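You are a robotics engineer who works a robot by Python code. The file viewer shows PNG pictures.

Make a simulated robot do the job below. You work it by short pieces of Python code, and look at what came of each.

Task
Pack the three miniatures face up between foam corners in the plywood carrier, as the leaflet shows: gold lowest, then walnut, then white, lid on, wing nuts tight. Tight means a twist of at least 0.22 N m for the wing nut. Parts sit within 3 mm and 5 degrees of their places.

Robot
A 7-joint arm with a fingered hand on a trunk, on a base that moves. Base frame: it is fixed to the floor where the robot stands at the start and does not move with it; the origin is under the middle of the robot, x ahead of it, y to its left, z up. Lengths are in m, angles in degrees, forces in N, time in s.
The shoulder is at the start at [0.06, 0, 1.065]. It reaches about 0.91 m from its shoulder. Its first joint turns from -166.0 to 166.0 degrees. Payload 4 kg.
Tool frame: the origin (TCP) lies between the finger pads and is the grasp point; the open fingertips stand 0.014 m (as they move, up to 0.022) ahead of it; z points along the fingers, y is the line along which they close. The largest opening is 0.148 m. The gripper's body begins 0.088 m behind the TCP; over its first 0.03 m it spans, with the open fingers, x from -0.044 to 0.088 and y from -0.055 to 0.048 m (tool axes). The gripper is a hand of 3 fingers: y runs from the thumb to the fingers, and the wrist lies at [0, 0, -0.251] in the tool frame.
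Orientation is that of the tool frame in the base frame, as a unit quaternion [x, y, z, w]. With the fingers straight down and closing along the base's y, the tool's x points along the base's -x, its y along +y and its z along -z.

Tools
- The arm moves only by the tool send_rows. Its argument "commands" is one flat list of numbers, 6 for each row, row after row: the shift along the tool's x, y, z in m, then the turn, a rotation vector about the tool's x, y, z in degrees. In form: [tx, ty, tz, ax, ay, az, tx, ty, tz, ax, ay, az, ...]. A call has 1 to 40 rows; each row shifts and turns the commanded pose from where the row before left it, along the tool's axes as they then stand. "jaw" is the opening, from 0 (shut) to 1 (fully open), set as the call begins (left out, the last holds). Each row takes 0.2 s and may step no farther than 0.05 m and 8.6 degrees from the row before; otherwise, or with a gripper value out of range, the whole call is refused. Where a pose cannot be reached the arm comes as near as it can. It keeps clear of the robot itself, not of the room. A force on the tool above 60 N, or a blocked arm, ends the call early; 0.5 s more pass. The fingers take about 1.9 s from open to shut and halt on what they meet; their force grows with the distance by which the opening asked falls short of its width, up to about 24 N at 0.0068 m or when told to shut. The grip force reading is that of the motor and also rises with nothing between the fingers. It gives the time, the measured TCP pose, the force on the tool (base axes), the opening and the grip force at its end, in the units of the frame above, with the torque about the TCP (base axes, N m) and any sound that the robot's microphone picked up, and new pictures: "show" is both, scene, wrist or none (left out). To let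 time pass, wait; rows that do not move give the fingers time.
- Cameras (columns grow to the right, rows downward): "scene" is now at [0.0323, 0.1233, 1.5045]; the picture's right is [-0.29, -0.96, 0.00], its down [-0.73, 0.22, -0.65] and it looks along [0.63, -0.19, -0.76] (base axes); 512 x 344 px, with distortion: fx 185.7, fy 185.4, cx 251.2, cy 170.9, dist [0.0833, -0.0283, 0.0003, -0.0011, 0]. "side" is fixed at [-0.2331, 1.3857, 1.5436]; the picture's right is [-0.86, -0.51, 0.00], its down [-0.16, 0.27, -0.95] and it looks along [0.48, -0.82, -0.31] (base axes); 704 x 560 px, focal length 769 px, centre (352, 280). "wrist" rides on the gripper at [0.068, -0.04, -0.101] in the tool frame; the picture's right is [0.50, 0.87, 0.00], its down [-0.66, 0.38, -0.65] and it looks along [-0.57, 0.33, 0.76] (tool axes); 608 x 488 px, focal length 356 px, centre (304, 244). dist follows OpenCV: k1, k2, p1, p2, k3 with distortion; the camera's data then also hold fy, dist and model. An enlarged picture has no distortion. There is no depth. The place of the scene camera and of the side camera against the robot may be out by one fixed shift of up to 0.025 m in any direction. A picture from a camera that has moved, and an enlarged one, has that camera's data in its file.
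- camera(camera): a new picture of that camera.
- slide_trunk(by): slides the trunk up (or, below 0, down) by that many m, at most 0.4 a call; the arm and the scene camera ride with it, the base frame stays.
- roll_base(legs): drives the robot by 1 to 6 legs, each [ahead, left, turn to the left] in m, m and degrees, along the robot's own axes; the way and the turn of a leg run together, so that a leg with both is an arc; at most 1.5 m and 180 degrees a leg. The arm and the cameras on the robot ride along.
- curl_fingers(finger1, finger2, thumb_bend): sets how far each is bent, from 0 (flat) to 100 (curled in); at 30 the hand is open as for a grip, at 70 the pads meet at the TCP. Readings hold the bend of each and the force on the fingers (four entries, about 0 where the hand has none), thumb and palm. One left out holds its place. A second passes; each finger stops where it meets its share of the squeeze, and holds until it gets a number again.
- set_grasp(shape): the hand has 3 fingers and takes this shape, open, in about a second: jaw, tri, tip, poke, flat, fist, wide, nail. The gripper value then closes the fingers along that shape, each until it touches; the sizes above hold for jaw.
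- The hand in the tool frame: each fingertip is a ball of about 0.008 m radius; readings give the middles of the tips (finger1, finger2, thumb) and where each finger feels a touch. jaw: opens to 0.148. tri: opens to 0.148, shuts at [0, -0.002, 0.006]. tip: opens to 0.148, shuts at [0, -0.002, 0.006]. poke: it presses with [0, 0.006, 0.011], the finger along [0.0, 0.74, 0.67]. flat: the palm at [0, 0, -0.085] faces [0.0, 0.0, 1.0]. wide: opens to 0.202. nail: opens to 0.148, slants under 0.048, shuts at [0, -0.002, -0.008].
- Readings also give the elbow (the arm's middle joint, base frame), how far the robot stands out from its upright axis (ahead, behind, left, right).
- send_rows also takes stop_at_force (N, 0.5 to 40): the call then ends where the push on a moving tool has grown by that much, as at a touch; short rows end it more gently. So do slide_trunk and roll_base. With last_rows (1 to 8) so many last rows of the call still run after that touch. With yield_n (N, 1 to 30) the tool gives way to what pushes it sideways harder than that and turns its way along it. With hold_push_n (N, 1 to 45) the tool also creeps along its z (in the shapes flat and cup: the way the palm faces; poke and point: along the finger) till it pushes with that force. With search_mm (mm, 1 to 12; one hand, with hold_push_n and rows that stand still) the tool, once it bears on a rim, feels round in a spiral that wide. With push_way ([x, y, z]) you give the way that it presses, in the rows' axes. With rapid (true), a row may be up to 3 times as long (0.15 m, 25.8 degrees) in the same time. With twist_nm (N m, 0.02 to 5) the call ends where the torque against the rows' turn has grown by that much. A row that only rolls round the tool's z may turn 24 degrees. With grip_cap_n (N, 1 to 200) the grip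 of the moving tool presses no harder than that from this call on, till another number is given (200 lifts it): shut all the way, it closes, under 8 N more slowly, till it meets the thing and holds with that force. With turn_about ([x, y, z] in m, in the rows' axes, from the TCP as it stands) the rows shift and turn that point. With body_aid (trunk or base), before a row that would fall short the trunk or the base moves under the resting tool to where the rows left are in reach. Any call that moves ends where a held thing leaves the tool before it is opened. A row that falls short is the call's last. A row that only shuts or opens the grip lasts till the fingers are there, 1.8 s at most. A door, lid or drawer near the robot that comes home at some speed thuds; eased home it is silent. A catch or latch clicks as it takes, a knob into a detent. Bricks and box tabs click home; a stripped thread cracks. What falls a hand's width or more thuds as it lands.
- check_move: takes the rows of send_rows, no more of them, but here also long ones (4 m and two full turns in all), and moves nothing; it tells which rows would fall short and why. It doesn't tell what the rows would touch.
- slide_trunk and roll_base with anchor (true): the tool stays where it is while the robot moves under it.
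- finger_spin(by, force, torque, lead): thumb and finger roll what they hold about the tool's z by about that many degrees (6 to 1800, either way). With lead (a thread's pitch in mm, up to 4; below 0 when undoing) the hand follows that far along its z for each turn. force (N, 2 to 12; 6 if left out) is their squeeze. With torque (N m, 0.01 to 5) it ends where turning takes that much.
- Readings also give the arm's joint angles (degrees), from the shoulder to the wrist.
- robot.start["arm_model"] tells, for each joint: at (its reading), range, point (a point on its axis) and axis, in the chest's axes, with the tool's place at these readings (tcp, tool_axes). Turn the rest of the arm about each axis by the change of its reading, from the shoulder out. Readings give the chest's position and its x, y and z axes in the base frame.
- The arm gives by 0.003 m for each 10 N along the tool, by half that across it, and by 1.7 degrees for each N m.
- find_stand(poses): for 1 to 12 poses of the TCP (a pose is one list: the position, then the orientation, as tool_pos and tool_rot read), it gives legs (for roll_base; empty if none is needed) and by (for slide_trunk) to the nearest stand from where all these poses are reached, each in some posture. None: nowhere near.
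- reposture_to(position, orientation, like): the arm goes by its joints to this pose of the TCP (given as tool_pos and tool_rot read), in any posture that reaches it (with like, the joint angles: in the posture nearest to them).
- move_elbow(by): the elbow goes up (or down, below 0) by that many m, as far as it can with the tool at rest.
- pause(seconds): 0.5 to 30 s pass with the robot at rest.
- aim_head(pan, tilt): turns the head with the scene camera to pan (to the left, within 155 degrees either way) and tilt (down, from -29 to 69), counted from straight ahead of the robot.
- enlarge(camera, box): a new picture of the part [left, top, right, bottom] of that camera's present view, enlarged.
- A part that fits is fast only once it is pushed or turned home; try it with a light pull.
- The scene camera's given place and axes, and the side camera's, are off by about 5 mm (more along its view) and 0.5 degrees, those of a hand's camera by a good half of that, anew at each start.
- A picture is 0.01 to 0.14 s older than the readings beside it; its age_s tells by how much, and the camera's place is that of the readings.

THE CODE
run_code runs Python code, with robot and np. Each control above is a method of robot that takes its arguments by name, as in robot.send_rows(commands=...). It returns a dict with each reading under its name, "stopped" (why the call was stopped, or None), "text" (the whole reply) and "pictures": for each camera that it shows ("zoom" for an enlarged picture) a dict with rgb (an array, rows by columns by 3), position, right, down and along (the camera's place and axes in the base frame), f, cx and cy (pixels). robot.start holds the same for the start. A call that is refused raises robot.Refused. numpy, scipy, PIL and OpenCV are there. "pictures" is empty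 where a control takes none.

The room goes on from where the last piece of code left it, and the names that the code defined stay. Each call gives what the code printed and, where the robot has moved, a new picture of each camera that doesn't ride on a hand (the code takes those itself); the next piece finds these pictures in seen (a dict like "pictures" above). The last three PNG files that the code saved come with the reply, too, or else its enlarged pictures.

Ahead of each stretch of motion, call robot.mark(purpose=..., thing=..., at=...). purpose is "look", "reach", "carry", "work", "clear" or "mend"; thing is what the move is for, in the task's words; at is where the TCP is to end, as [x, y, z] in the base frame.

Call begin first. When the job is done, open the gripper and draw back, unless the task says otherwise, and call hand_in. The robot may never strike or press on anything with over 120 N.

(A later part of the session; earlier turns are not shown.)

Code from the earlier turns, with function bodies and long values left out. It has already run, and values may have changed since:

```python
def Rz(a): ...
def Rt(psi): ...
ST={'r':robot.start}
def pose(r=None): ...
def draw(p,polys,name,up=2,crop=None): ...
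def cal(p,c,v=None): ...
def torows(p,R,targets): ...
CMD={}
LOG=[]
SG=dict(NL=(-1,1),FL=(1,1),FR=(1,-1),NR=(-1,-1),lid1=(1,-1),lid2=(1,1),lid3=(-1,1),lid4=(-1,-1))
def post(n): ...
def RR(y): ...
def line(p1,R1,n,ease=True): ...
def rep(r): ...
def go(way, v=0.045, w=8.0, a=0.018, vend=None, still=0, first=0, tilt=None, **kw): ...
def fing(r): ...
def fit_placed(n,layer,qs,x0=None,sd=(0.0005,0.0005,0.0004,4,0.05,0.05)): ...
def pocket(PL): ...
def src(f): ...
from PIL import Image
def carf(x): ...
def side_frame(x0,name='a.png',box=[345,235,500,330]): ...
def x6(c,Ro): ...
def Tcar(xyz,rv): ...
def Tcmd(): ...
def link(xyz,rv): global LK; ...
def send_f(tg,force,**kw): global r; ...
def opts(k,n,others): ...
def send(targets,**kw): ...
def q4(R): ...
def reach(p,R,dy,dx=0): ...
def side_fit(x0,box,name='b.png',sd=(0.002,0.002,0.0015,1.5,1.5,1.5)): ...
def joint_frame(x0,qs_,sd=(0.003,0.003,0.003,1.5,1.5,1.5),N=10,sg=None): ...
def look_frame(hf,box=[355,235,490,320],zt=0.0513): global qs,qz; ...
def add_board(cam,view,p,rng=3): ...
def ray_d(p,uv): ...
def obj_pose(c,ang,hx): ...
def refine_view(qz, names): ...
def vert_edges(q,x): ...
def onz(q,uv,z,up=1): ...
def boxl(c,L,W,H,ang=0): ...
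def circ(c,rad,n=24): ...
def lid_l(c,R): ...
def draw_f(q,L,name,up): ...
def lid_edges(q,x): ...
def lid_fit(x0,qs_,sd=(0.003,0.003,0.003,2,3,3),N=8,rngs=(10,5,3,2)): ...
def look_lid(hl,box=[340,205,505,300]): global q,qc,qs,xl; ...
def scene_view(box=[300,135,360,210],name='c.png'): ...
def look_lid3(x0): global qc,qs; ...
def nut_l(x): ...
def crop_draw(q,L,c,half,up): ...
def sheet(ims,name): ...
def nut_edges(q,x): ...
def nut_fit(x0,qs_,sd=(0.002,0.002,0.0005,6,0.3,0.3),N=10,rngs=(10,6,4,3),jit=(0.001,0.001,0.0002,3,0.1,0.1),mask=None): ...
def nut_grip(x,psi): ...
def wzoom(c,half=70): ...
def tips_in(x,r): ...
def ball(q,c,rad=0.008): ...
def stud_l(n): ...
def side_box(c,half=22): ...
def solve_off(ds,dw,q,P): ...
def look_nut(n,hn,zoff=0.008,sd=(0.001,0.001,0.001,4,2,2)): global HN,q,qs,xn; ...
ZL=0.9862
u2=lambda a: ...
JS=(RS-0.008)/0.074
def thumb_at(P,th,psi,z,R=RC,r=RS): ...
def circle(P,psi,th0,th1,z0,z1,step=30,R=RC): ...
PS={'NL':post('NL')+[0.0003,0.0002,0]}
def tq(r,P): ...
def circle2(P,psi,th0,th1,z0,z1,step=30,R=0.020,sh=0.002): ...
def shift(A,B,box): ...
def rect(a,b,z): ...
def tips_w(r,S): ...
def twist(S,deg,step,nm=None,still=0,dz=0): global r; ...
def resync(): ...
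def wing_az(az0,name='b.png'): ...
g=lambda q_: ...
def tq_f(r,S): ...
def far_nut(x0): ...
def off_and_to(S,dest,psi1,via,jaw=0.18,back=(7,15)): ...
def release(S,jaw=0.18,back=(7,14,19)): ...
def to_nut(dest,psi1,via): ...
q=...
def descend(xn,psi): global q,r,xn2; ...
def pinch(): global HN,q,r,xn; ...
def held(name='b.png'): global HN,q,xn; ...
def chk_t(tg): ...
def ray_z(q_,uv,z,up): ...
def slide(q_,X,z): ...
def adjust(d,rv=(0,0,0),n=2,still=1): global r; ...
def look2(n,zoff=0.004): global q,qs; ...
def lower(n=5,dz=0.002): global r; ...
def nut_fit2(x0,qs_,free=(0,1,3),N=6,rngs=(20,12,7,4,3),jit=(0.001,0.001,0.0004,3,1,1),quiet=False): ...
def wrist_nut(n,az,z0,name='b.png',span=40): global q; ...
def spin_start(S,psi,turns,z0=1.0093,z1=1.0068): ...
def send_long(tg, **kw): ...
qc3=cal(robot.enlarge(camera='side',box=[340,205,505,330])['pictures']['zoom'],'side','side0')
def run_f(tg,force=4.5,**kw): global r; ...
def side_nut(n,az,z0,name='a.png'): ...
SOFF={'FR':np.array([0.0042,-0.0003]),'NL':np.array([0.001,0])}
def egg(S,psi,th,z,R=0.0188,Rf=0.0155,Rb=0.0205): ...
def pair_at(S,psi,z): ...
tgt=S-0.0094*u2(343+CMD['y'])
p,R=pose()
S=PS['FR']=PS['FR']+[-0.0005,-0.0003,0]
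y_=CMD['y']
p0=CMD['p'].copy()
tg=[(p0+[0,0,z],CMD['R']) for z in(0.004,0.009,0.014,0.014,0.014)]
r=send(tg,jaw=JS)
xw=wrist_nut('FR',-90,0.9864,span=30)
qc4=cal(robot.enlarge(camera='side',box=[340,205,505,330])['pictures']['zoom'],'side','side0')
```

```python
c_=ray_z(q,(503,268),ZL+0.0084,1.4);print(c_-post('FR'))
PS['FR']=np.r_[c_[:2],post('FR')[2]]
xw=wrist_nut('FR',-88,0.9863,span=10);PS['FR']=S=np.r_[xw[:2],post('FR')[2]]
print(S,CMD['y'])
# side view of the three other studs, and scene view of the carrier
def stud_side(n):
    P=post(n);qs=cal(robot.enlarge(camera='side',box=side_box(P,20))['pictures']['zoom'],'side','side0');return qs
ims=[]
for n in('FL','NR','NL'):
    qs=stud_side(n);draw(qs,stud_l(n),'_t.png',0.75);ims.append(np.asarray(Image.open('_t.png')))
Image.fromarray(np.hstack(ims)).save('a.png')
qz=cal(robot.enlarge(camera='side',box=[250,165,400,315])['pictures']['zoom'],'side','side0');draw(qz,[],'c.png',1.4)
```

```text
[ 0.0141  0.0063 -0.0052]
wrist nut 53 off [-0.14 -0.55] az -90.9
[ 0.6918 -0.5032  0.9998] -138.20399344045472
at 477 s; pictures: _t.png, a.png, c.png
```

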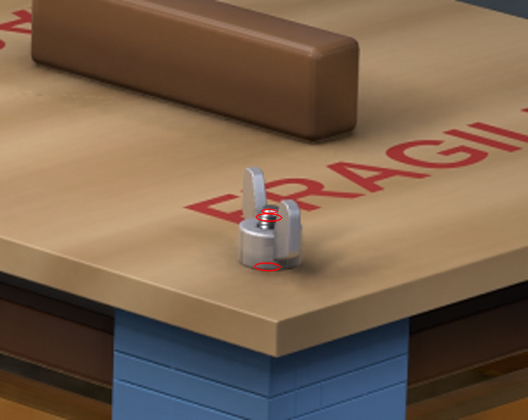

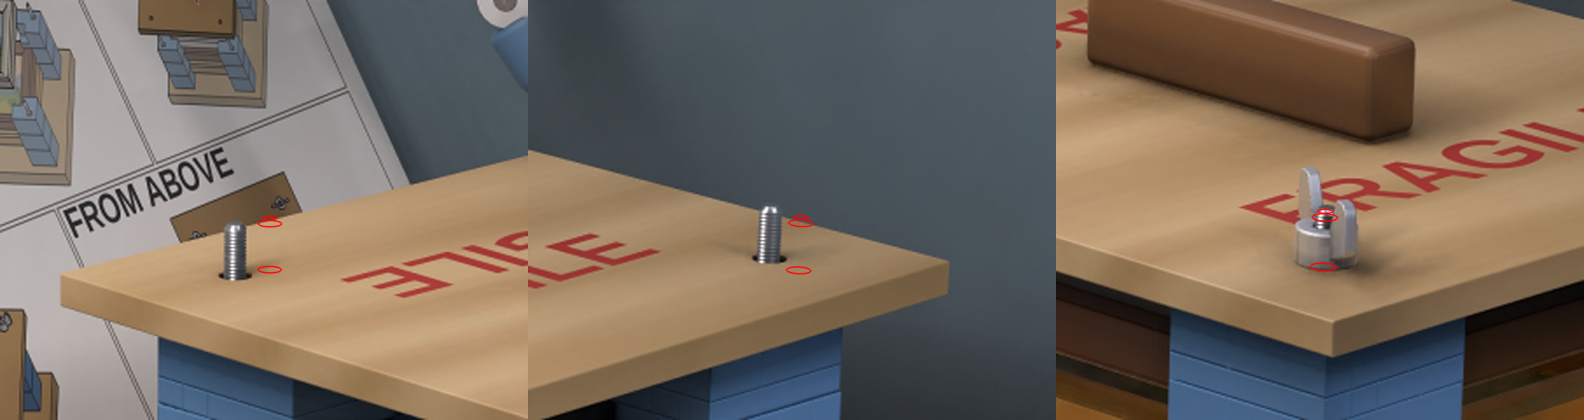

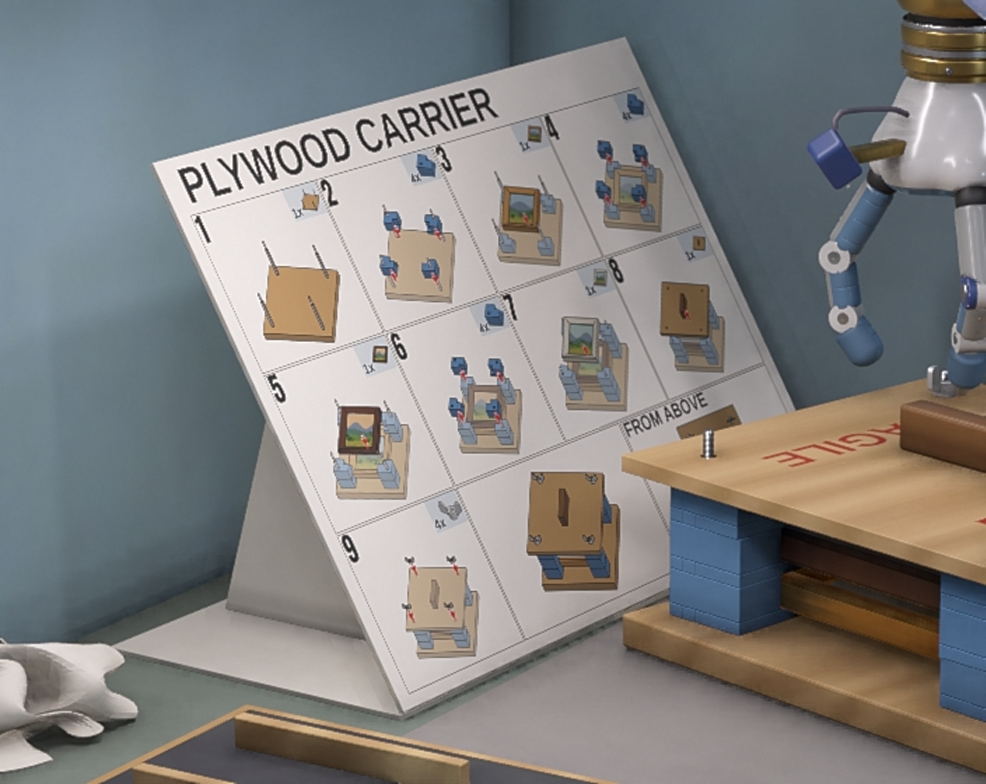

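```python
OO=np.array([0.0099,-0.0024,0])
def pair_at(S,psi,z): p=S-Rz(psi)@OO;p[2]=z;return p
CMD['p']=CMD['p']+[0.0007,-0.0004,0]
psi=-112.;tgt=pair_at(S,psi,1.0028)
robot.mark(purpose='mend',thing='wing nut',at=[float(v) for v in tgt])
r=go([(tgt[0],tgt[1],1.013,psi,0.006),(*tgt,psi)],a=0.008,still=2,grip_cap_n=24);fing(r)
xw=wrist_nut('FR',-91,0.9863,span=0)
p,R=pose();print('stud in hand',np.round(Rz(-CMD['y'])[:2,:2]@(xw[:2]-p[:2])*1000,1))
```

```text
t 479.1 stop None p [ 0.6986 -0.4961  1.0023] err [ 0.8 -1.2 -0.5] rot [ 0.13  0.22 -0.43] F [0.1, 0.3, -0.4] T [-0.01, 0.01, -0.01] gap 0.0501 ff [0.1, 0.0, 0.1, 0.0, 0.0, 0.0]
bend [57.0, 56.0, 56.0] r [0.0318, 0.0343, 0.0329] [[0.0275, 0.0159, 0.0058], [-0.0293, 0.0178, 0.0061], [0.0006, -0.0329, 0.0059]] ff [0.1, 0.0, 0.1, 0.0, 0.0, 0.0] None
wrist nut 51 off [ 0.84 -0.5 ] az -91.0
stud in hand [ 9.2 -2.7]
at 479 s; pictures: scene, side, b.png
```

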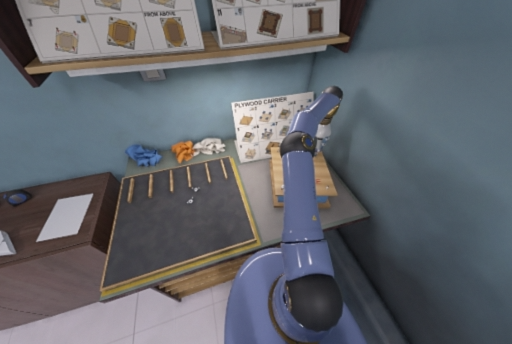

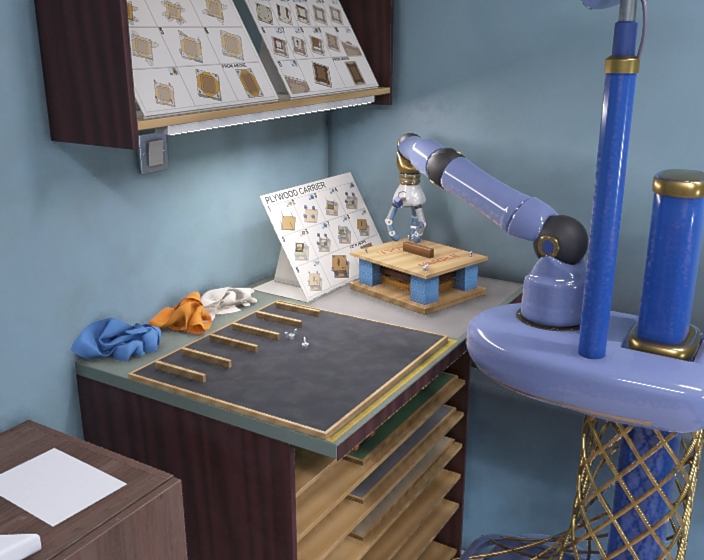

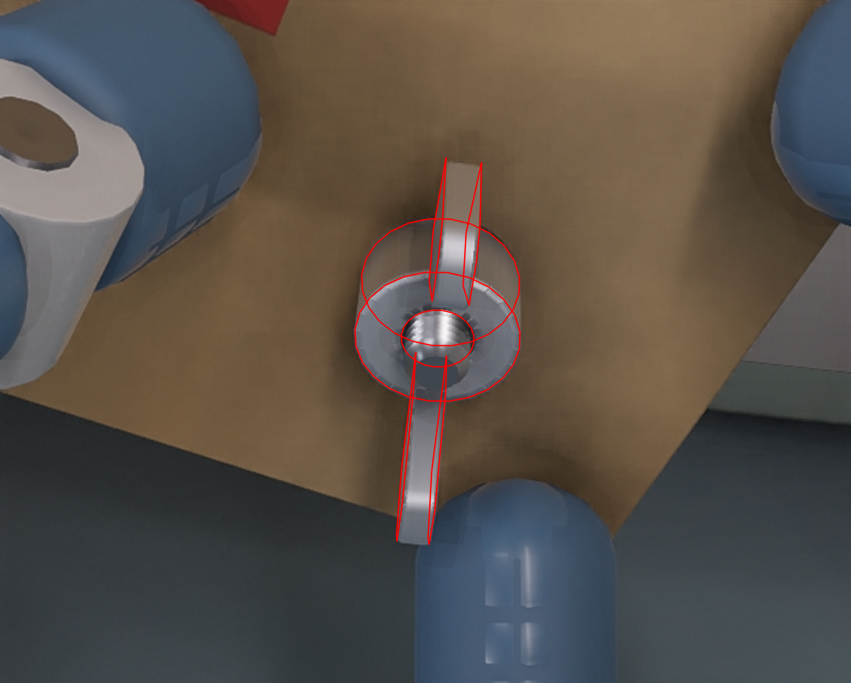

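```python
S=PS['FR']=PS['FR']+[0.0004,-0.0003,0]
def state(r,S):
    p,R=pose(r);T=p+np.array(r['fingertips'])@R.T-np.r_[S[:2],ZL];ff=r['finger forces']
    d=dict(Rt=np.hypot(*T[2,:2])*1000,R2=np.hypot(*T[1,:2])*1000,zt=T[2,2]*1000,z2=T[1,2]*1000,ft=ff[4],f2=ff[1],F=np.array(r['ft_force']),T=tq(r,S),Tf=tq_f(r,S) if r.get('touch') else 0)
    print('t %.1f psi %.0f | thumb R %.1f z %.1f %.1f N | f2 R %.1f z %.1f %.1f N | F'%(r['time_s'],CMD['y'],d['Rt'],d['zt'],d['ft'],d['R2'],d['z2'],d['f2']),d['F'],'T %.3f Tf %.3f'%(d['T'],d['Tf']),'err',np.round((p-CMD['p'])*1000,1),r['fingertips'][1:],r['stopped'] or '');return d
def tstep(S,deg,step=4,lead=0.0,relief=None,nm=None):
    # turn about the stud; lead: extra shift (m) the way finger 2 pushes; relief: extra shift in base axes
    global r
    n=max(1,int(round(deg/step)));y0=CMD['y'];p0=CMD['p'].copy();S0=np.r_[S[:2],0];sh=np.zeros(3) if relief is None else relief;R_0=CMD['R'].copy()
    tg=[(S0+Rz(-deg*k/n)@(p0-S0+lead*k/n*u2(y0+300))+sh*min(1,k/2),Rz(-deg*k/n)@R_0) for k in range(1,n+1)];tg+=[tg[-1]]*2
    r=robot.send_rows(commands=torows(CMD['p'],CMD['R'],tg),**({} if nm is None else dict(twist_nm=nm)));ST['r']=r
    if r['stopped']: resync()
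    else: CMD['p']=tg[-1][0];CMD['R']=tg[-1][1];CMD['y']=y0-deg
    return state(r,S)
def safe(d): return d['Rt']>11.3 and d['R2']>11 and d['ft']<16 and d['f2']<14 and np.hypot(*d['F'][:2])<6.5 and d['zt']<13
def relief(d,k=0.00035): F=np.r_[d['F'][:2],0];n=np.linalg.norm(F);return F*k*max(0,n-1)/max(n,1e-6)+[0,0,-np.clip(d['zt']-10.5,0,1.5)/1000]
robot.mark(purpose='work',thing='wing nut',at=[float(v) for v in pair_at(S,-160,1.003)])
r=robot.curl_fingers(finger2=63.6,thumb_bend=65.8);ST['r']=r;d=state(r,S)
for k in range(2):
    if not safe(d): break
    d=tstep(S,14,4.7,lead=0.0012,relief=relief(d))
xw=wrist_nut('FR',-93,0.9863,span=10)
```

```text
t 480.0 psi -112 | thumb R 16.9 z 10.6 0.0 N | f2 R 17.3 z 9.8 0.1 N | F [-0.4 -0.4  0.8] T -0.040 Tf 0.000 err [ 0.9 -1.2 -0.4] [[-0.019, 0.0112, 0.0063], [-0.0002, -0.0174, 0.0057]] 
t 481.3 psi -126 | thumb R 19.0 z 9.5 0.3 N | f2 R 13.6 z 10.0 3.5 N | F [ 1.5 -1.3  0.4] T 0.120 Tf 0.052 err [ 0.6  0.3 -1.4] [[-0.018, 0.0099, 0.0051], [-0.0002, -0.0174, 0.0057]] 
t 482.8 psi -140 | thumb R 17.9 z 9.7 0.3 N | f2 R 15.8 z 9.9 4.8 N | F [ 4.2 -1.4  0.4] T 0.080 Tf 0.091 err [ 1.5 -1.1 -1. ] [[-0.0189, 0.0106, 0.0056], [-0.0002, -0.0174, 0.0057]] 
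wrist nut 51 off [-0.09  0.34] az -102.5
at 483 s; pictures: scene, side, b.png
```

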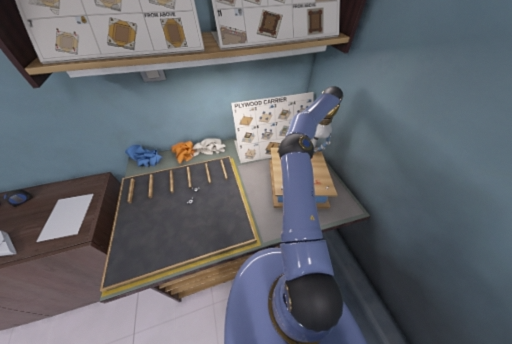

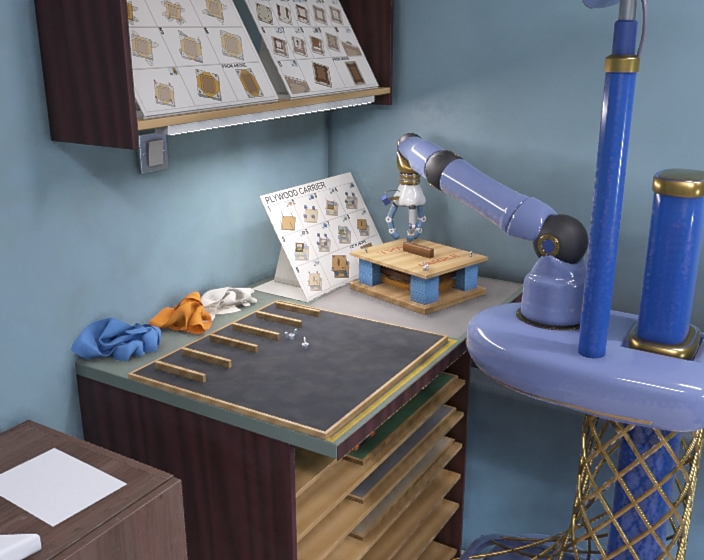

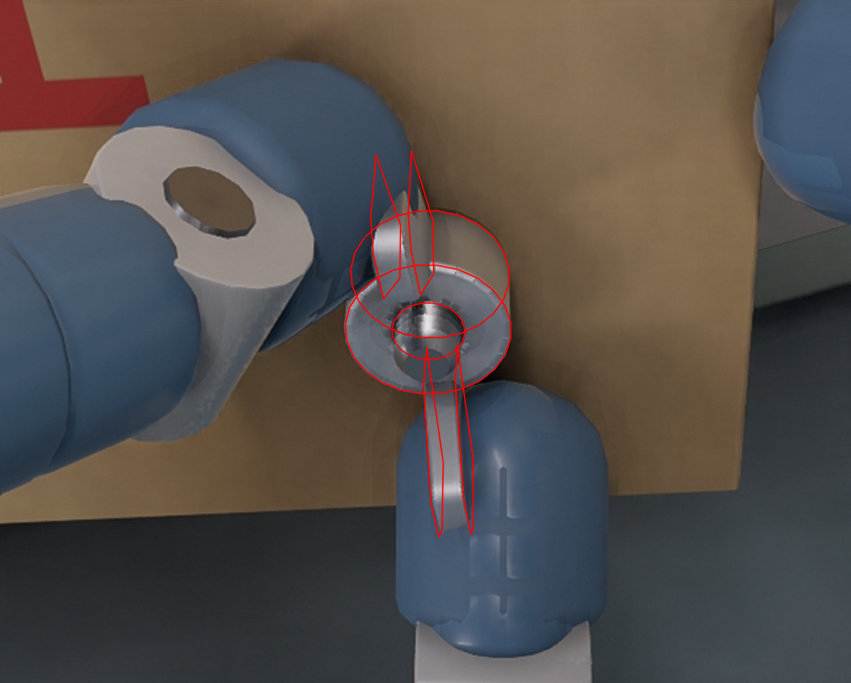

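```python
def on_wings(r,xw):
    p,R=pose(r);x=np.r_[xw[:2],ZL,xw[3],0,0]
    print('tips in nut frame',tips_in(x,r)[1:].tolist(),'touch',[None if t is None else np.round((p+R@np.array(t)-x[:3])@RR(x)*1000,1).tolist() for t in r['touch'][1:]])
on_wings(r,xw);print(r['text'][:520])
x1,qF5=side_nut('FR',xw[3],0.9864) if SOFF.update(FR=np.array([0.0142,0.004])) is None else None
```

```text
tips in nut frame [[15.6, 4.2, 9.9], [-16.4, -6.4, 9.7]] touch [[18.0, 1.6, 11.8], [-17.2, -1.6, 9.1]]
time_s: 482.8
tool_pos: [0.7006, -0.499, 1.0017]
tool_rot: [0.941, 0.339, 0.002, 0.003]
ft_force: [4.2, -1.4, 0.4]
mean force: [2.09, -2.53, 0.59]
wrist_torque: [-0.01, 0.0, 0.11]
finger_gap: 0.0289
gripper_force: 2.7
shape: fingers
bend: [57.0, 63.0, 65.0]
finger forces: [0.1, 4.8, 0.0, 0.0, 0.3, 0.1]
fingertips: [[0.0275, 0.0159, 0.0058], [-0.0189, 0.0106, 0.0056], [-0.0002, -0.0174, 0.0057]]
touch: [-, [-0.0224, 0.0101, 0.0037], [0.0035, -0.0141, 0.0063]]
joint angles: [10.8, 69.5, -67.9, 47.7, 60.2, 88.2, -4.2]
side 24 gap mm -0.04 xy off [15.29  4.  ]
at 483 s; pictures: a.png
```

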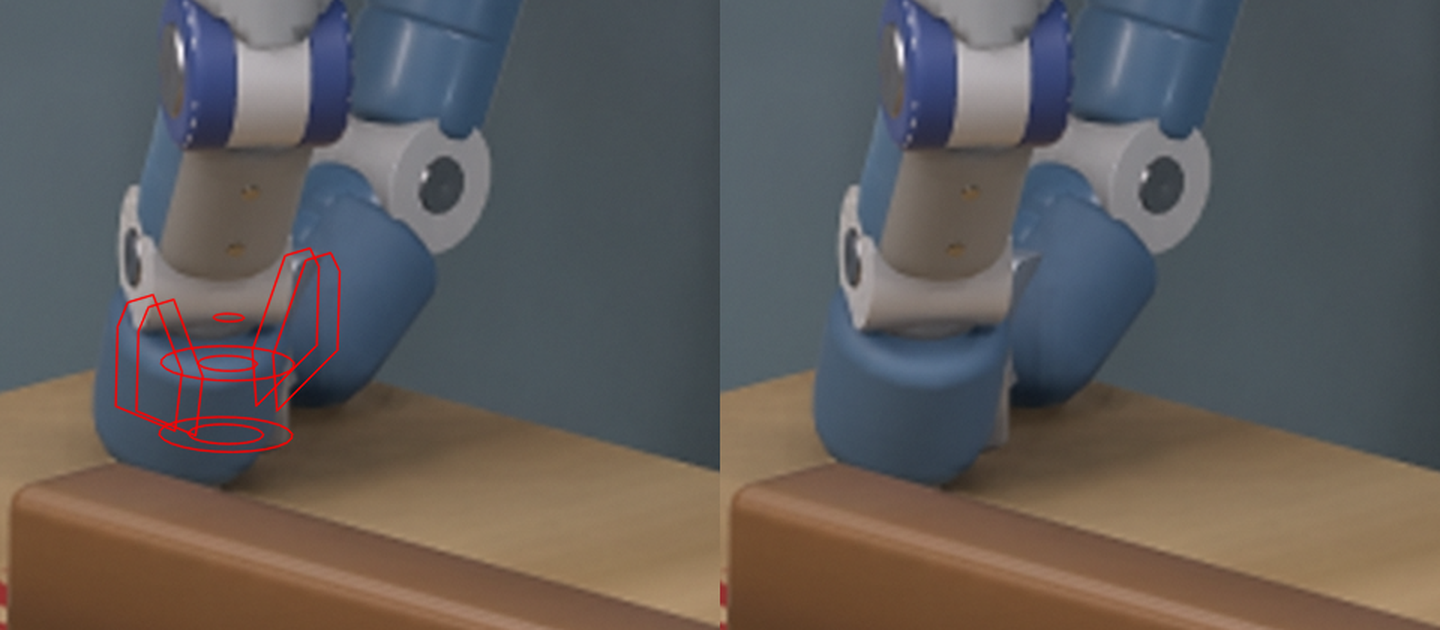

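```python
for k in range(2):
    r=robot.pause(seconds=0.5);ST['r']=r;d=state(r,S);print(r['touch'],r.get('mean force'))
xw=wrist_nut('FR',-103,0.9863,span=0);on_wings(r,xw)
```

```text
t 483.3 psi -140 | thumb R 18.2 z 9.7 0.2 N | f2 R 14.6 z 9.6 3.0 N | F [ 2.3 -1.  -1.1] T 0.051 Tf 0.048 err [ 1.1 -0.9 -1. ] [[-0.0172, 0.0106, 0.006], [-0.0002, -0.0174, 0.0057]] 
[None, [-0.0216, 0.0087, 0.0032], None] [2.72, -2.11, 0.75]
t 483.8 psi -140 | thumb R 17.9 z 10.2 0.0 N | f2 R 16.2 z 10.9 1.3 N | F [ 1.9 -1.3  0.6] T 0.024 Tf 0.022 err [-0.3 -1.5 -0.5] [[-0.0173, 0.0119, 0.0052], [-0.0002, -0.0174, 0.0057]] 
[None, [-0.0209, 0.0097, 0.0028], None] [0.89, -1.35, 0.12]
wrist nut 45 off [-0.48 -0.74] az -105.2
tips in nut frame [[14.6, 5.4, 10.9], [-16.3, -8.8, 10.2]] touch [[16.2, 1.5, 13.3], None]
at 484 s; pictures: scene, side, b.png
```

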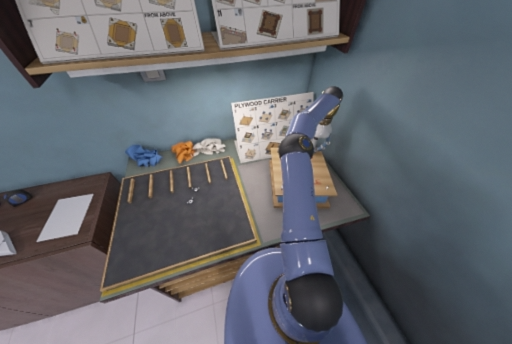

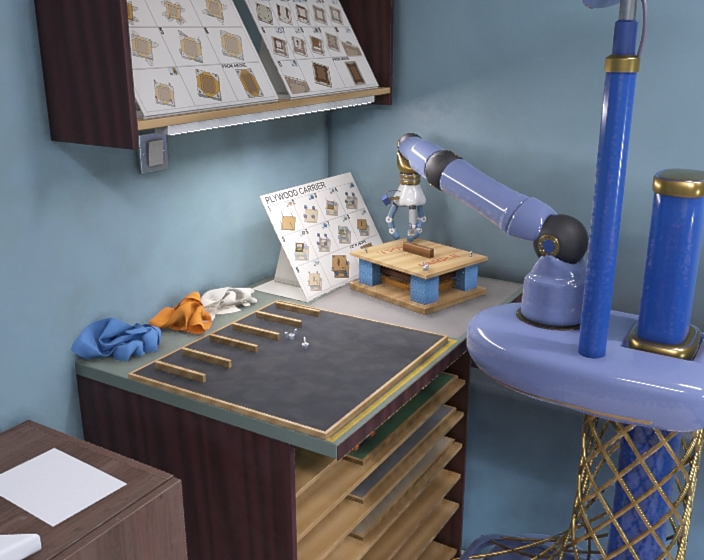

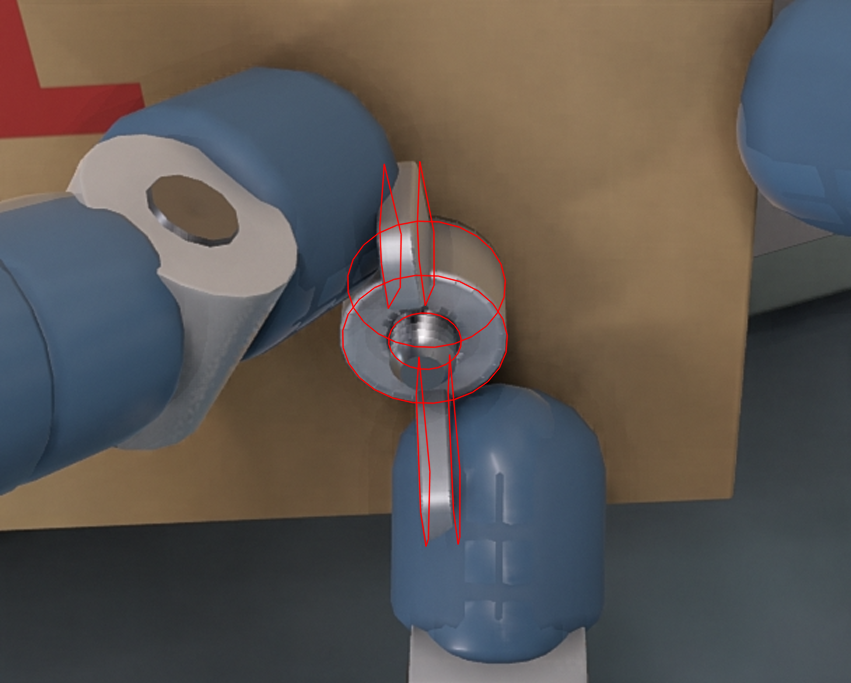

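```python
r=robot.curl_fingers(thumb_bend=67.2);ST['r']=r;d=state(r,S)
def tighten(S,d,goal=0.30,maxsteps=8,lim=-250):
    for k in range(maxsteps):
        if not safe(d): print('unsafe');break
        T=(d['T']+d['Tf'])/2
        if T>=goal: break
        deg=24 if T<0.13 else (16 if T<0.24 else 10)
        if CMD['y']-deg<lim: print('range');break
        d=tstep(S,deg,6 if T<0.13 else 4,lead=0.0 if T<0.13 else 0.0006,relief=relief(d))
    return d
d=tighten(S,d,maxsteps=2)
xw=wrist_nut('FR',CMD['y']+38,0.9863,span=10);on_wings(r,xw)
```

```text
t 485.1 psi -140 | thumb R 15.2 z 10.5 0.5 N | f2 R 16.3 z 9.5 1.8 N | F [ 1.  -0.6  0.2] T 0.022 Tf 0.036 err [ 0.1 -1.3 -0.3] [[-0.0193, 0.0106, 0.0068], [-0.0003, -0.0143, 0.0056]] 
t 485.8 psi -140 | thumb R 16.6 z 11.4 0.5 N | f2 R 14.4 z 12.6 0.5 N | F [0.4 0.4 0. ] T 0.011 Tf 0.015 err [0. 0. 0.] [[-0.0193, 0.0101, 0.0046], [-0.0003, -0.0143, 0.0056]] stopped in row 2: the held thing left the tool; the commanded pose is now the measured one
t 488.7 psi -164 | thumb R 14.8 z 11.9 0.5 N | f2 R 15.8 z 12.0 0.4 N | F [ 0.2 -0.5  0.5] T -0.004 Tf 0.014 err [0. 0. 0.] [[-0.0183, 0.0104, 0.0056], [-0.0003, -0.0143, 0.0056]] stopped in row 6: the held thing left the tool; the commanded pose is now the measured one
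wrist nut 40 off [-0.83 -0.17] az -134.9
tips in nut frame [[13.9, 6.5, 12.0], [-13.9, -6.2, 11.9]] touch [[15.8, 1.6, 12.6], [-14.5, -1.1, 11.2]]
at 489 s; pictures: scene, side, b.png
```

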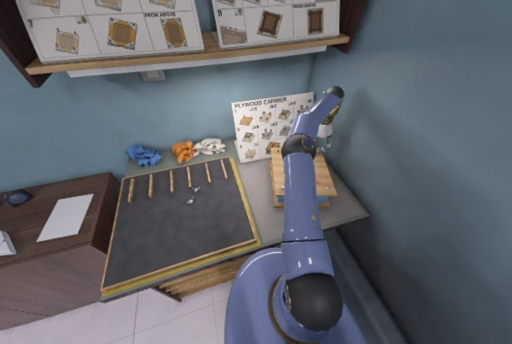

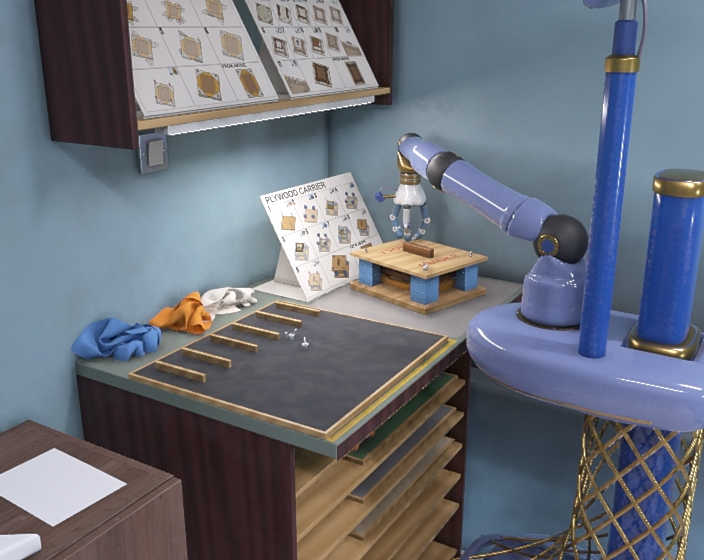

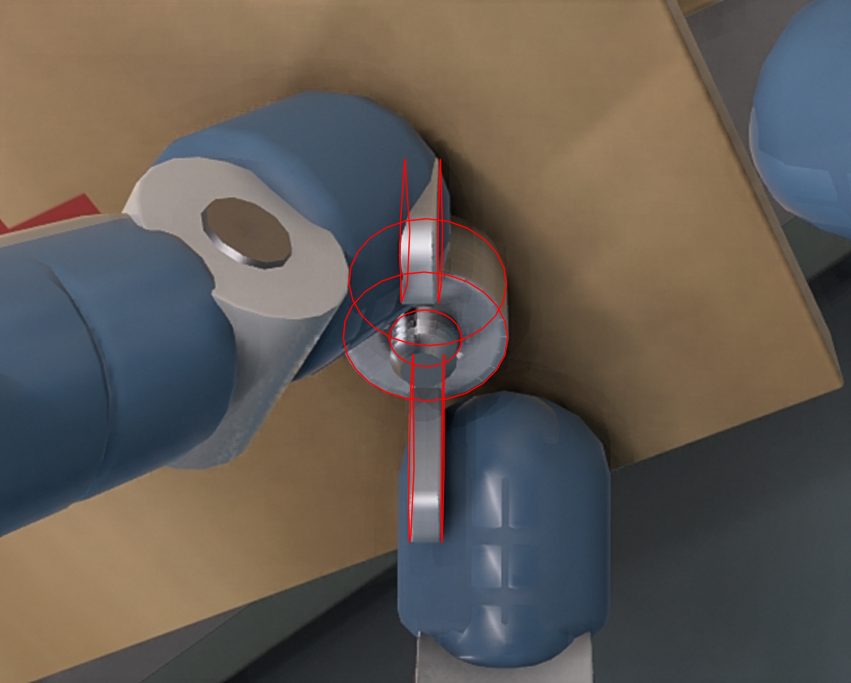

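```python
keys=set()
for l in LOG: keys|=set(l[1].keys())
print(keys)
for l in LOG:
    t=l[1]['text']
    if any(w in t for w in('sound','crack','click','thud','heard','microphone')): print(l[1]['time_s'],[x for x in t.split('\n') if any(w in x for w in('sound','crack','click','thud','heard','microphone'))])
print([ (l[1]['time_s']) for l in LOG[-12:]])
print(r['text'])
x1,qF6=side_nut('FR',xw[3],0.9864)
q=cal(wzoom(np.r_[S[:2],0.996],40),'wrist');draw(q,[],'b.png',1.6)
```

```text
{'stopped in row 8', 'gripper_force', 'tool_rot', 'wrist_torque', 'trunk travel left (down, up)', 'stopped in row 13', 'mean force', 'time_s', 'stopped in row 16', 'joint angles', 'shape', 'finger_gap', 'fingertips', 'chest axes', 'elbow', 'tool_pos', 'stopped', 'chest position', 'ft_force', 'text', 'finger forces', 'robot x, y, heading', 'head pan, tilt', "joints allow a turn about the tool's z of", 'bend', 'stands out', 'touch'}
[427.3, 435.7, 436.4, 448.1, 449.3, 461.4, 467.4, 470.0, 470.8, 475.1, 476.6, 479.1]
time_s: 488.7
tool_pos: [0.701, -0.5031, 1.0037]
tool_rot: [0.991, 0.136, -0.001, 0.001]
ft_force: [0.2, -0.5, 0.5]
mean force: [-1.65, -0.29, 1.86]
wrist_torque: [0.03, -0.03, 0.0]
finger_gap: 0.0265
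gripper_force: 0.5
shape: fingers
bend: [57.0, 63.0, 67.0]
finger forces: [0.0, 0.4, 0.0, 0.0, 0.5, 0.0]
fingertips: [[0.0275, 0.0159, 0.0058], [-0.0183, 0.0104, 0.0056], [-0.0003, -0.0143, 0.0056]]
touch: [-, [-0.0223, 0.0071, 0.005], [0.0027, -0.0102, 0.0063]]
joint angles: [12.2, 70.2, -67.9, 45.3, 60.6, 89.2, 20.4]
elbow: [0.4817, -0.2569, 1.2392]
joints allow a turn about the tool's z of: [150.0, -200.0]
trunk travel left (down, up): [-0.573, 0.017]
robot x, y, heading: [0.1191, -0.1609, -0.5]
stands out: [0.665, 0.352, 0.319, 0.395]
chest position: [0.1184, -0.1564, 1.1374]
chest axes: [[1.0, -0.0065, 0.0], [0.0065, 1.0, -0.0001], [0.0, 0.0001, 1.0]]
head pan, tilt: [-16.7, 49.2]
stopped in row 6: the held thing left the tool; the commanded pose is now the measured one
side 33 gap mm -0.22 xy off [15.6  4. ]
at 489 s; pictures: a.png, b.png
```

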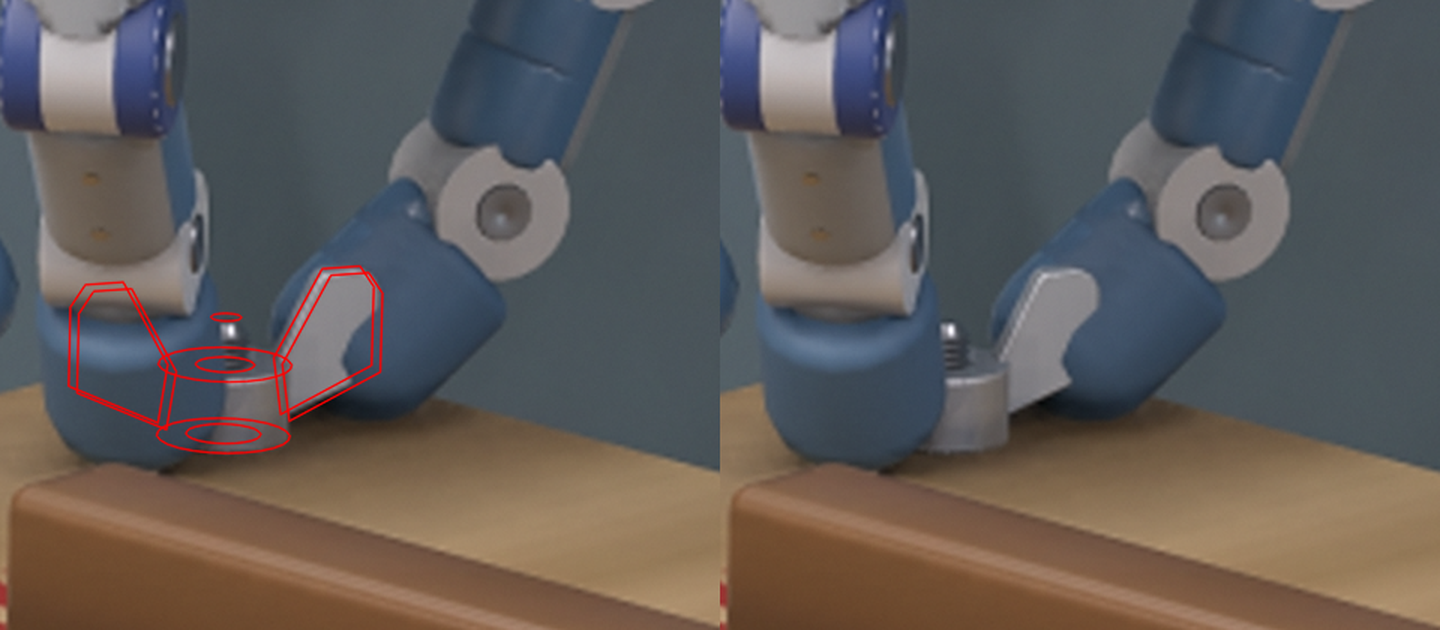

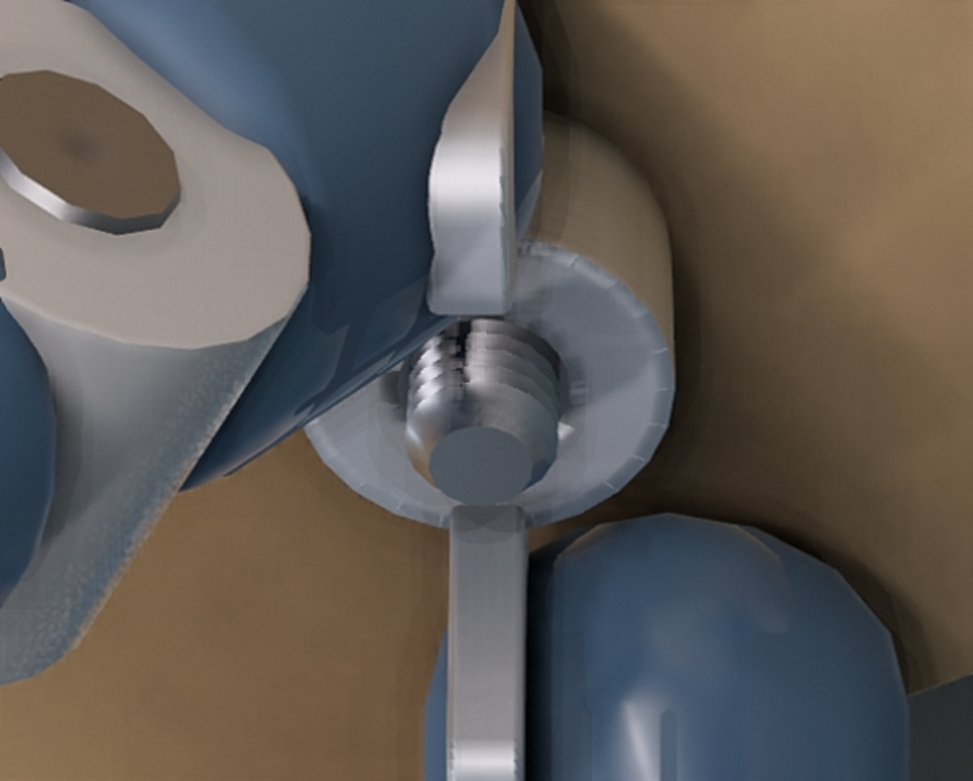

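```python
_state=state
def state(r,S):
    for x in r['text'].split('\n'):
        if any(w in x for w in('sound','crack','click','thud','heard','microphone')): print('SOUND',x)
    LOG.append((dict(CMD),{k:v for k,v in r.items() if k!='pictures'}))
    return _state(r,S)
S=PS['FR']=PS['FR']+[-0.0005,-0.0002,0]
d=tighten(S,d,maxsteps=3)
xw=wrist_nut('FR',CMD['y']+35,0.9863,span=10);on_wings(r,xw)
x1,qF7=side_nut('FR',xw[3],0.9864)
```

```text
t 490.4 psi -188 | thumb R 15.7 z 9.5 5.3 N | f2 R 16.3 z 9.4 3.7 N | F [-5.7  6.9 -0.5] T 0.028 Tf 0.132 err [-2.7  2.7 -1.1] [[-0.0191, 0.0099, 0.0056], [-0.0003, -0.0143, 0.0056]] 
unsafe
wrist nut 40 off [0.97 0.86] az -146.1
tips in nut frame [[17.4, -1.5, 9.4], [-12.7, -6.9, 9.5]] touch [[15.6, 1.5, 9.1], [-13.1, -3.3, 9.6]]
side 33 gap mm -0.04 xy off [16.01  4.  ]
at 490 s; pictures: scene, side, b.png, a.png
```

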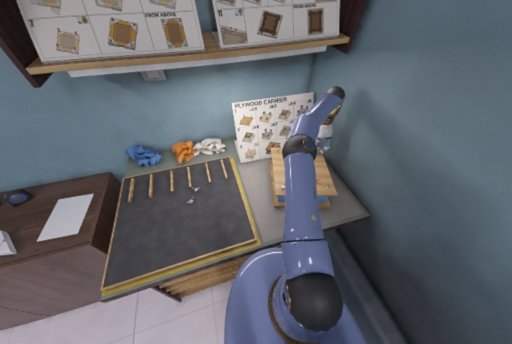

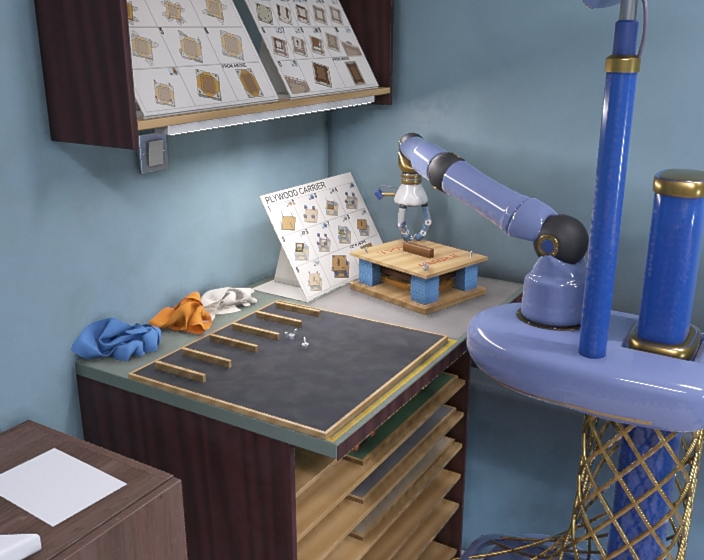

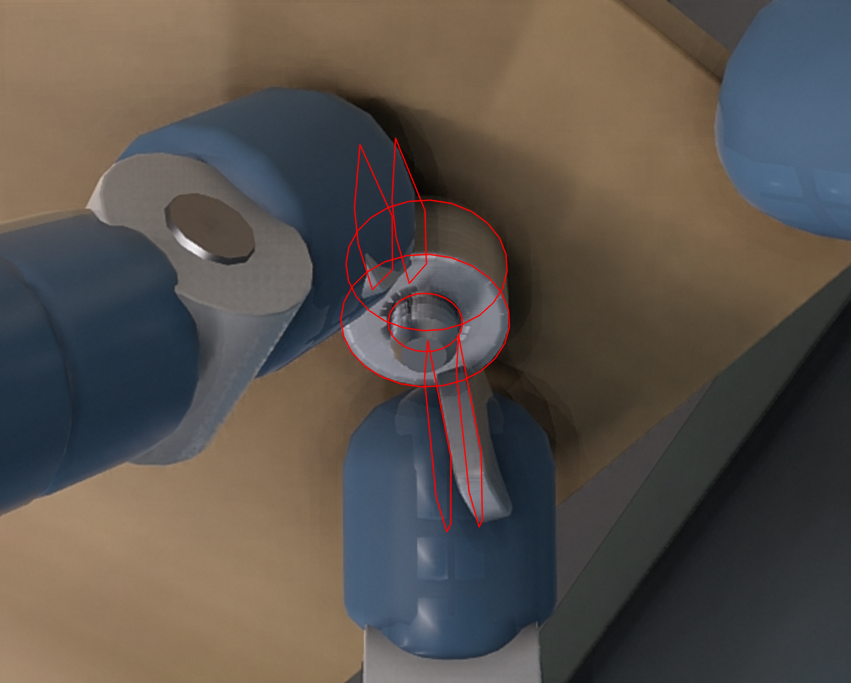

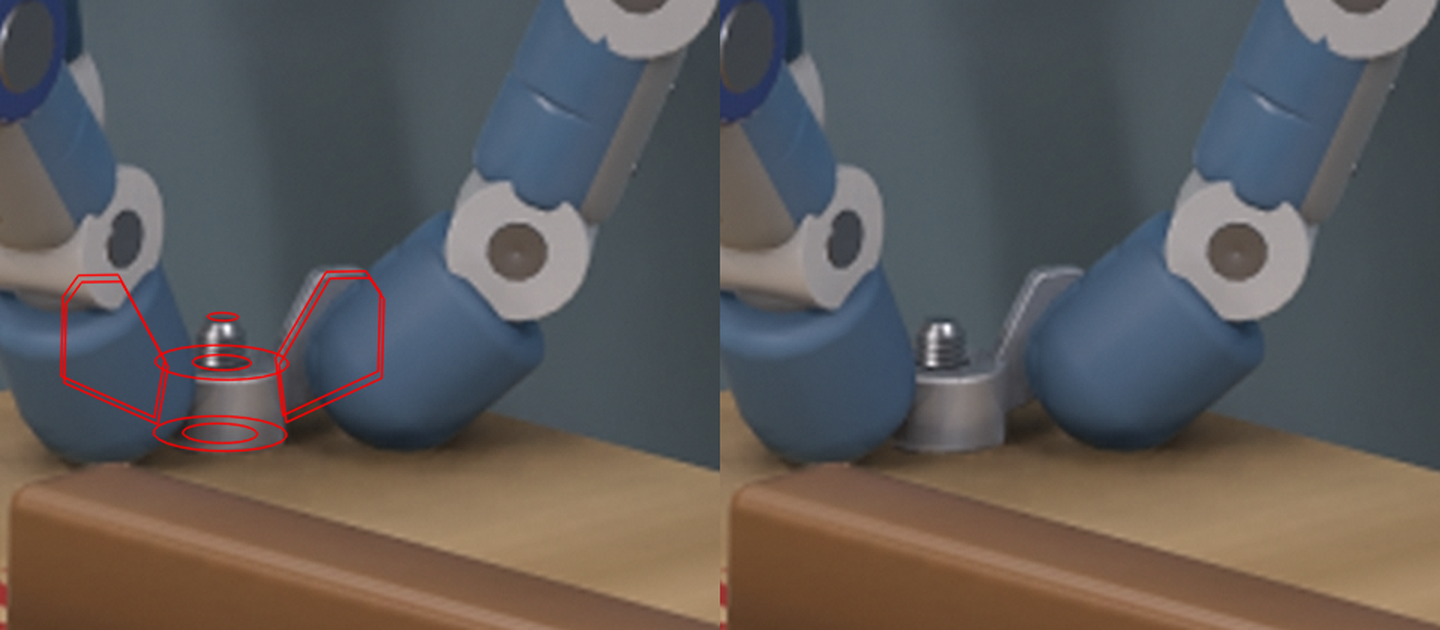

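```python
OO=np.array([0.0055,-0.0102,0])
S=PS['FR']=PS['FR']+[0.0005,0.0003,0]
psi=-176.;tgt=pair_at(S,psi,1.0028);p0=CMD['p'].copy();R_0=CMD['R']
tg=[(p0,R_0)]*3+line(tgt,Rt(psi),3);tg+=[tg[-1]]*2
robot.mark(purpose='mend',thing='wing nut',at=[float(v) for v in tgt])
r=send(tg,jaw=JS);CMD['y']=psi;d=state(r,S);fing(r)
xw=wrist_nut('FR',-139,0.9863,span=10)
p,R=pose();print('stud in hand',np.round(Rz(-CMD['y'])[:2,:2]@(xw[:2]-p[:2])*1000,1))
x1,qF8=side_nut('FR',xw[3],0.9864)
```

```text
t 492.7 psi -176 | thumb R 22.4 z 9.4 0.0 N | f2 R 33.0 z 9.8 0.0 N | F [ 1.4 -0.1  2.6] T 0.003 Tf 0.000 err [ 0.4  0.  -1.2] [[-0.0269, 0.0153, 0.0056], [0.0001, -0.0317, 0.006]] 
bend [57.0, 58.0, 57.0] r [0.0308, 0.0309, 0.0317] [[0.0269, 0.0149, 0.0064], [-0.0269, 0.0153, 0.0056], [0.0001, -0.0317, 0.006]] ff [0.1, 0.0, 0.1, 0.0, 0.0, 0.0] None
wrist nut 54 off [0.8  0.44] az -135.6
stud in hand [  5.  -10.6]
side 33 gap mm -0.22 xy off [16.8  4. ]
at 493 s; pictures: scene, side, b.png, a.png
```

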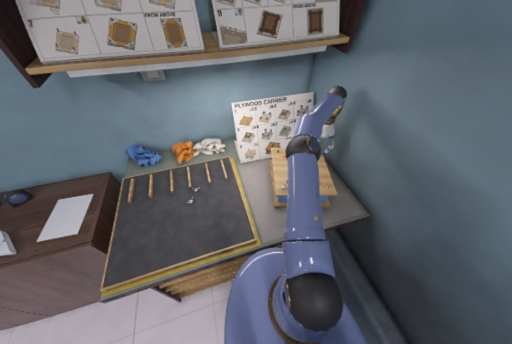

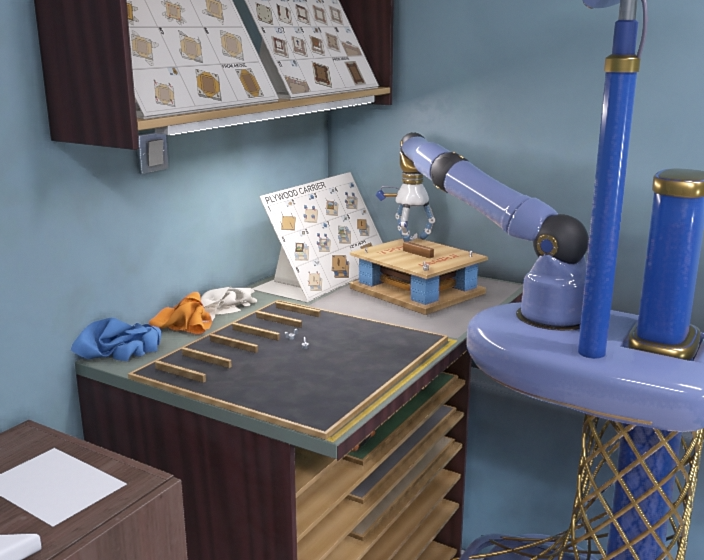

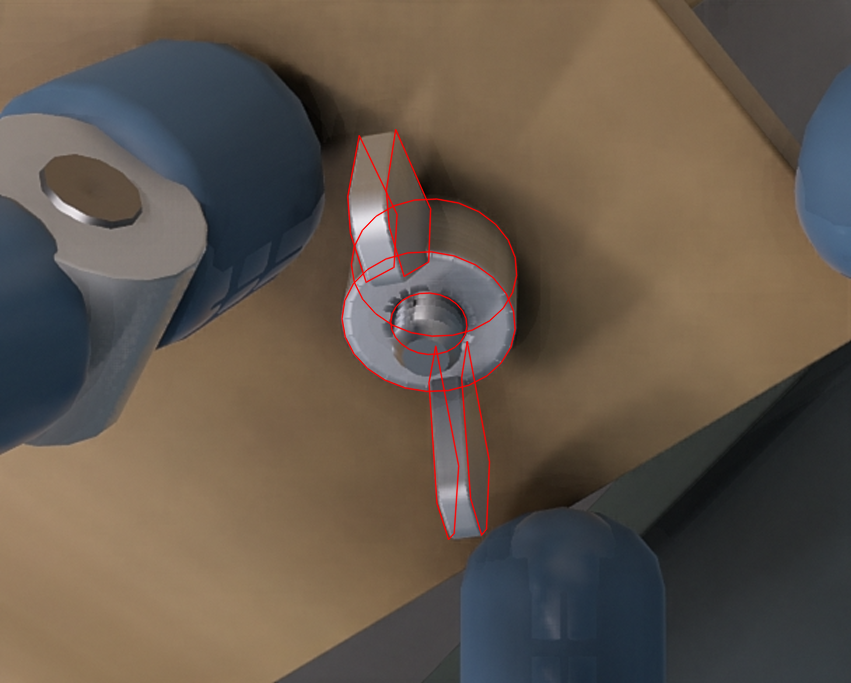

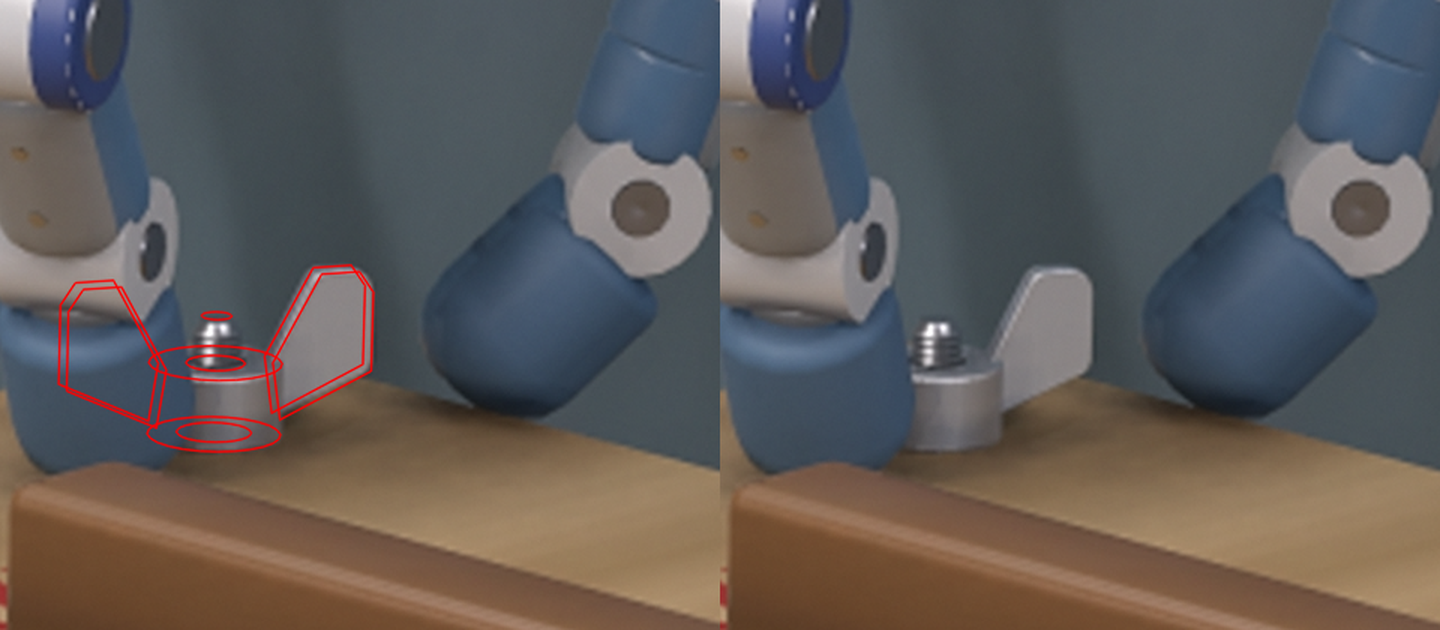

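```python
S=PS['FR']=PS['FR']+[0.0005,0.0003,0]
robot.mark(purpose='work',thing='wing nut',at=[float(v) for v in pair_at(S,-225,1.003)])
r=robot.curl_fingers(finger2=70.4,thumb_bend=61.8);ST['r']=r;d=state(r,S)
xw=wrist_nut('FR',-135.6,0.9863,span=0,name='a.png');on_wings(r,xw)
if safe(d):
    d=tstep(S,9,3,relief=relief(d))
    xw=wrist_nut('FR',xw[3]-3,0.9863,span=0);on_wings(r,xw)
```

```text
t 494.1 psi -176 | thumb R 15.3 z 9.5 0.0 N | f2 R 13.1 z 9.1 0.0 N | F [-2.5 -0.4  4.3] T 0.033 Tf 0.000 err [-0.   0.2 -1.2] [[-0.005, 0.0029, 0.0063], [-0.0004, -0.0248, 0.006]] 
wrist nut 48 off [0.2  0.07] az -135.4
Traceback (most recent call last):
  File "code220", line 4, in <module>
    xw=wrist_nut('FR',-135.6,0.9863,span=0,name='a.png');on_wings(r,xw)
                                                         ~~~~~~~~^^^^^^
  File "code214", line 3, in on_wings
    print('tips in nut frame',tips_in(x,r)[1:].tolist(),'touch',[None if t is None else np.round((p+R@np.array(t)-x[:3])@RR(x)*1000,1).tolist() for t in r['touch'][1:]])
                                                                                                                                                         ~^^^^^^^^^
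KeyError: 'touch'
at 494 s; pictures: scene, side, a.png
```

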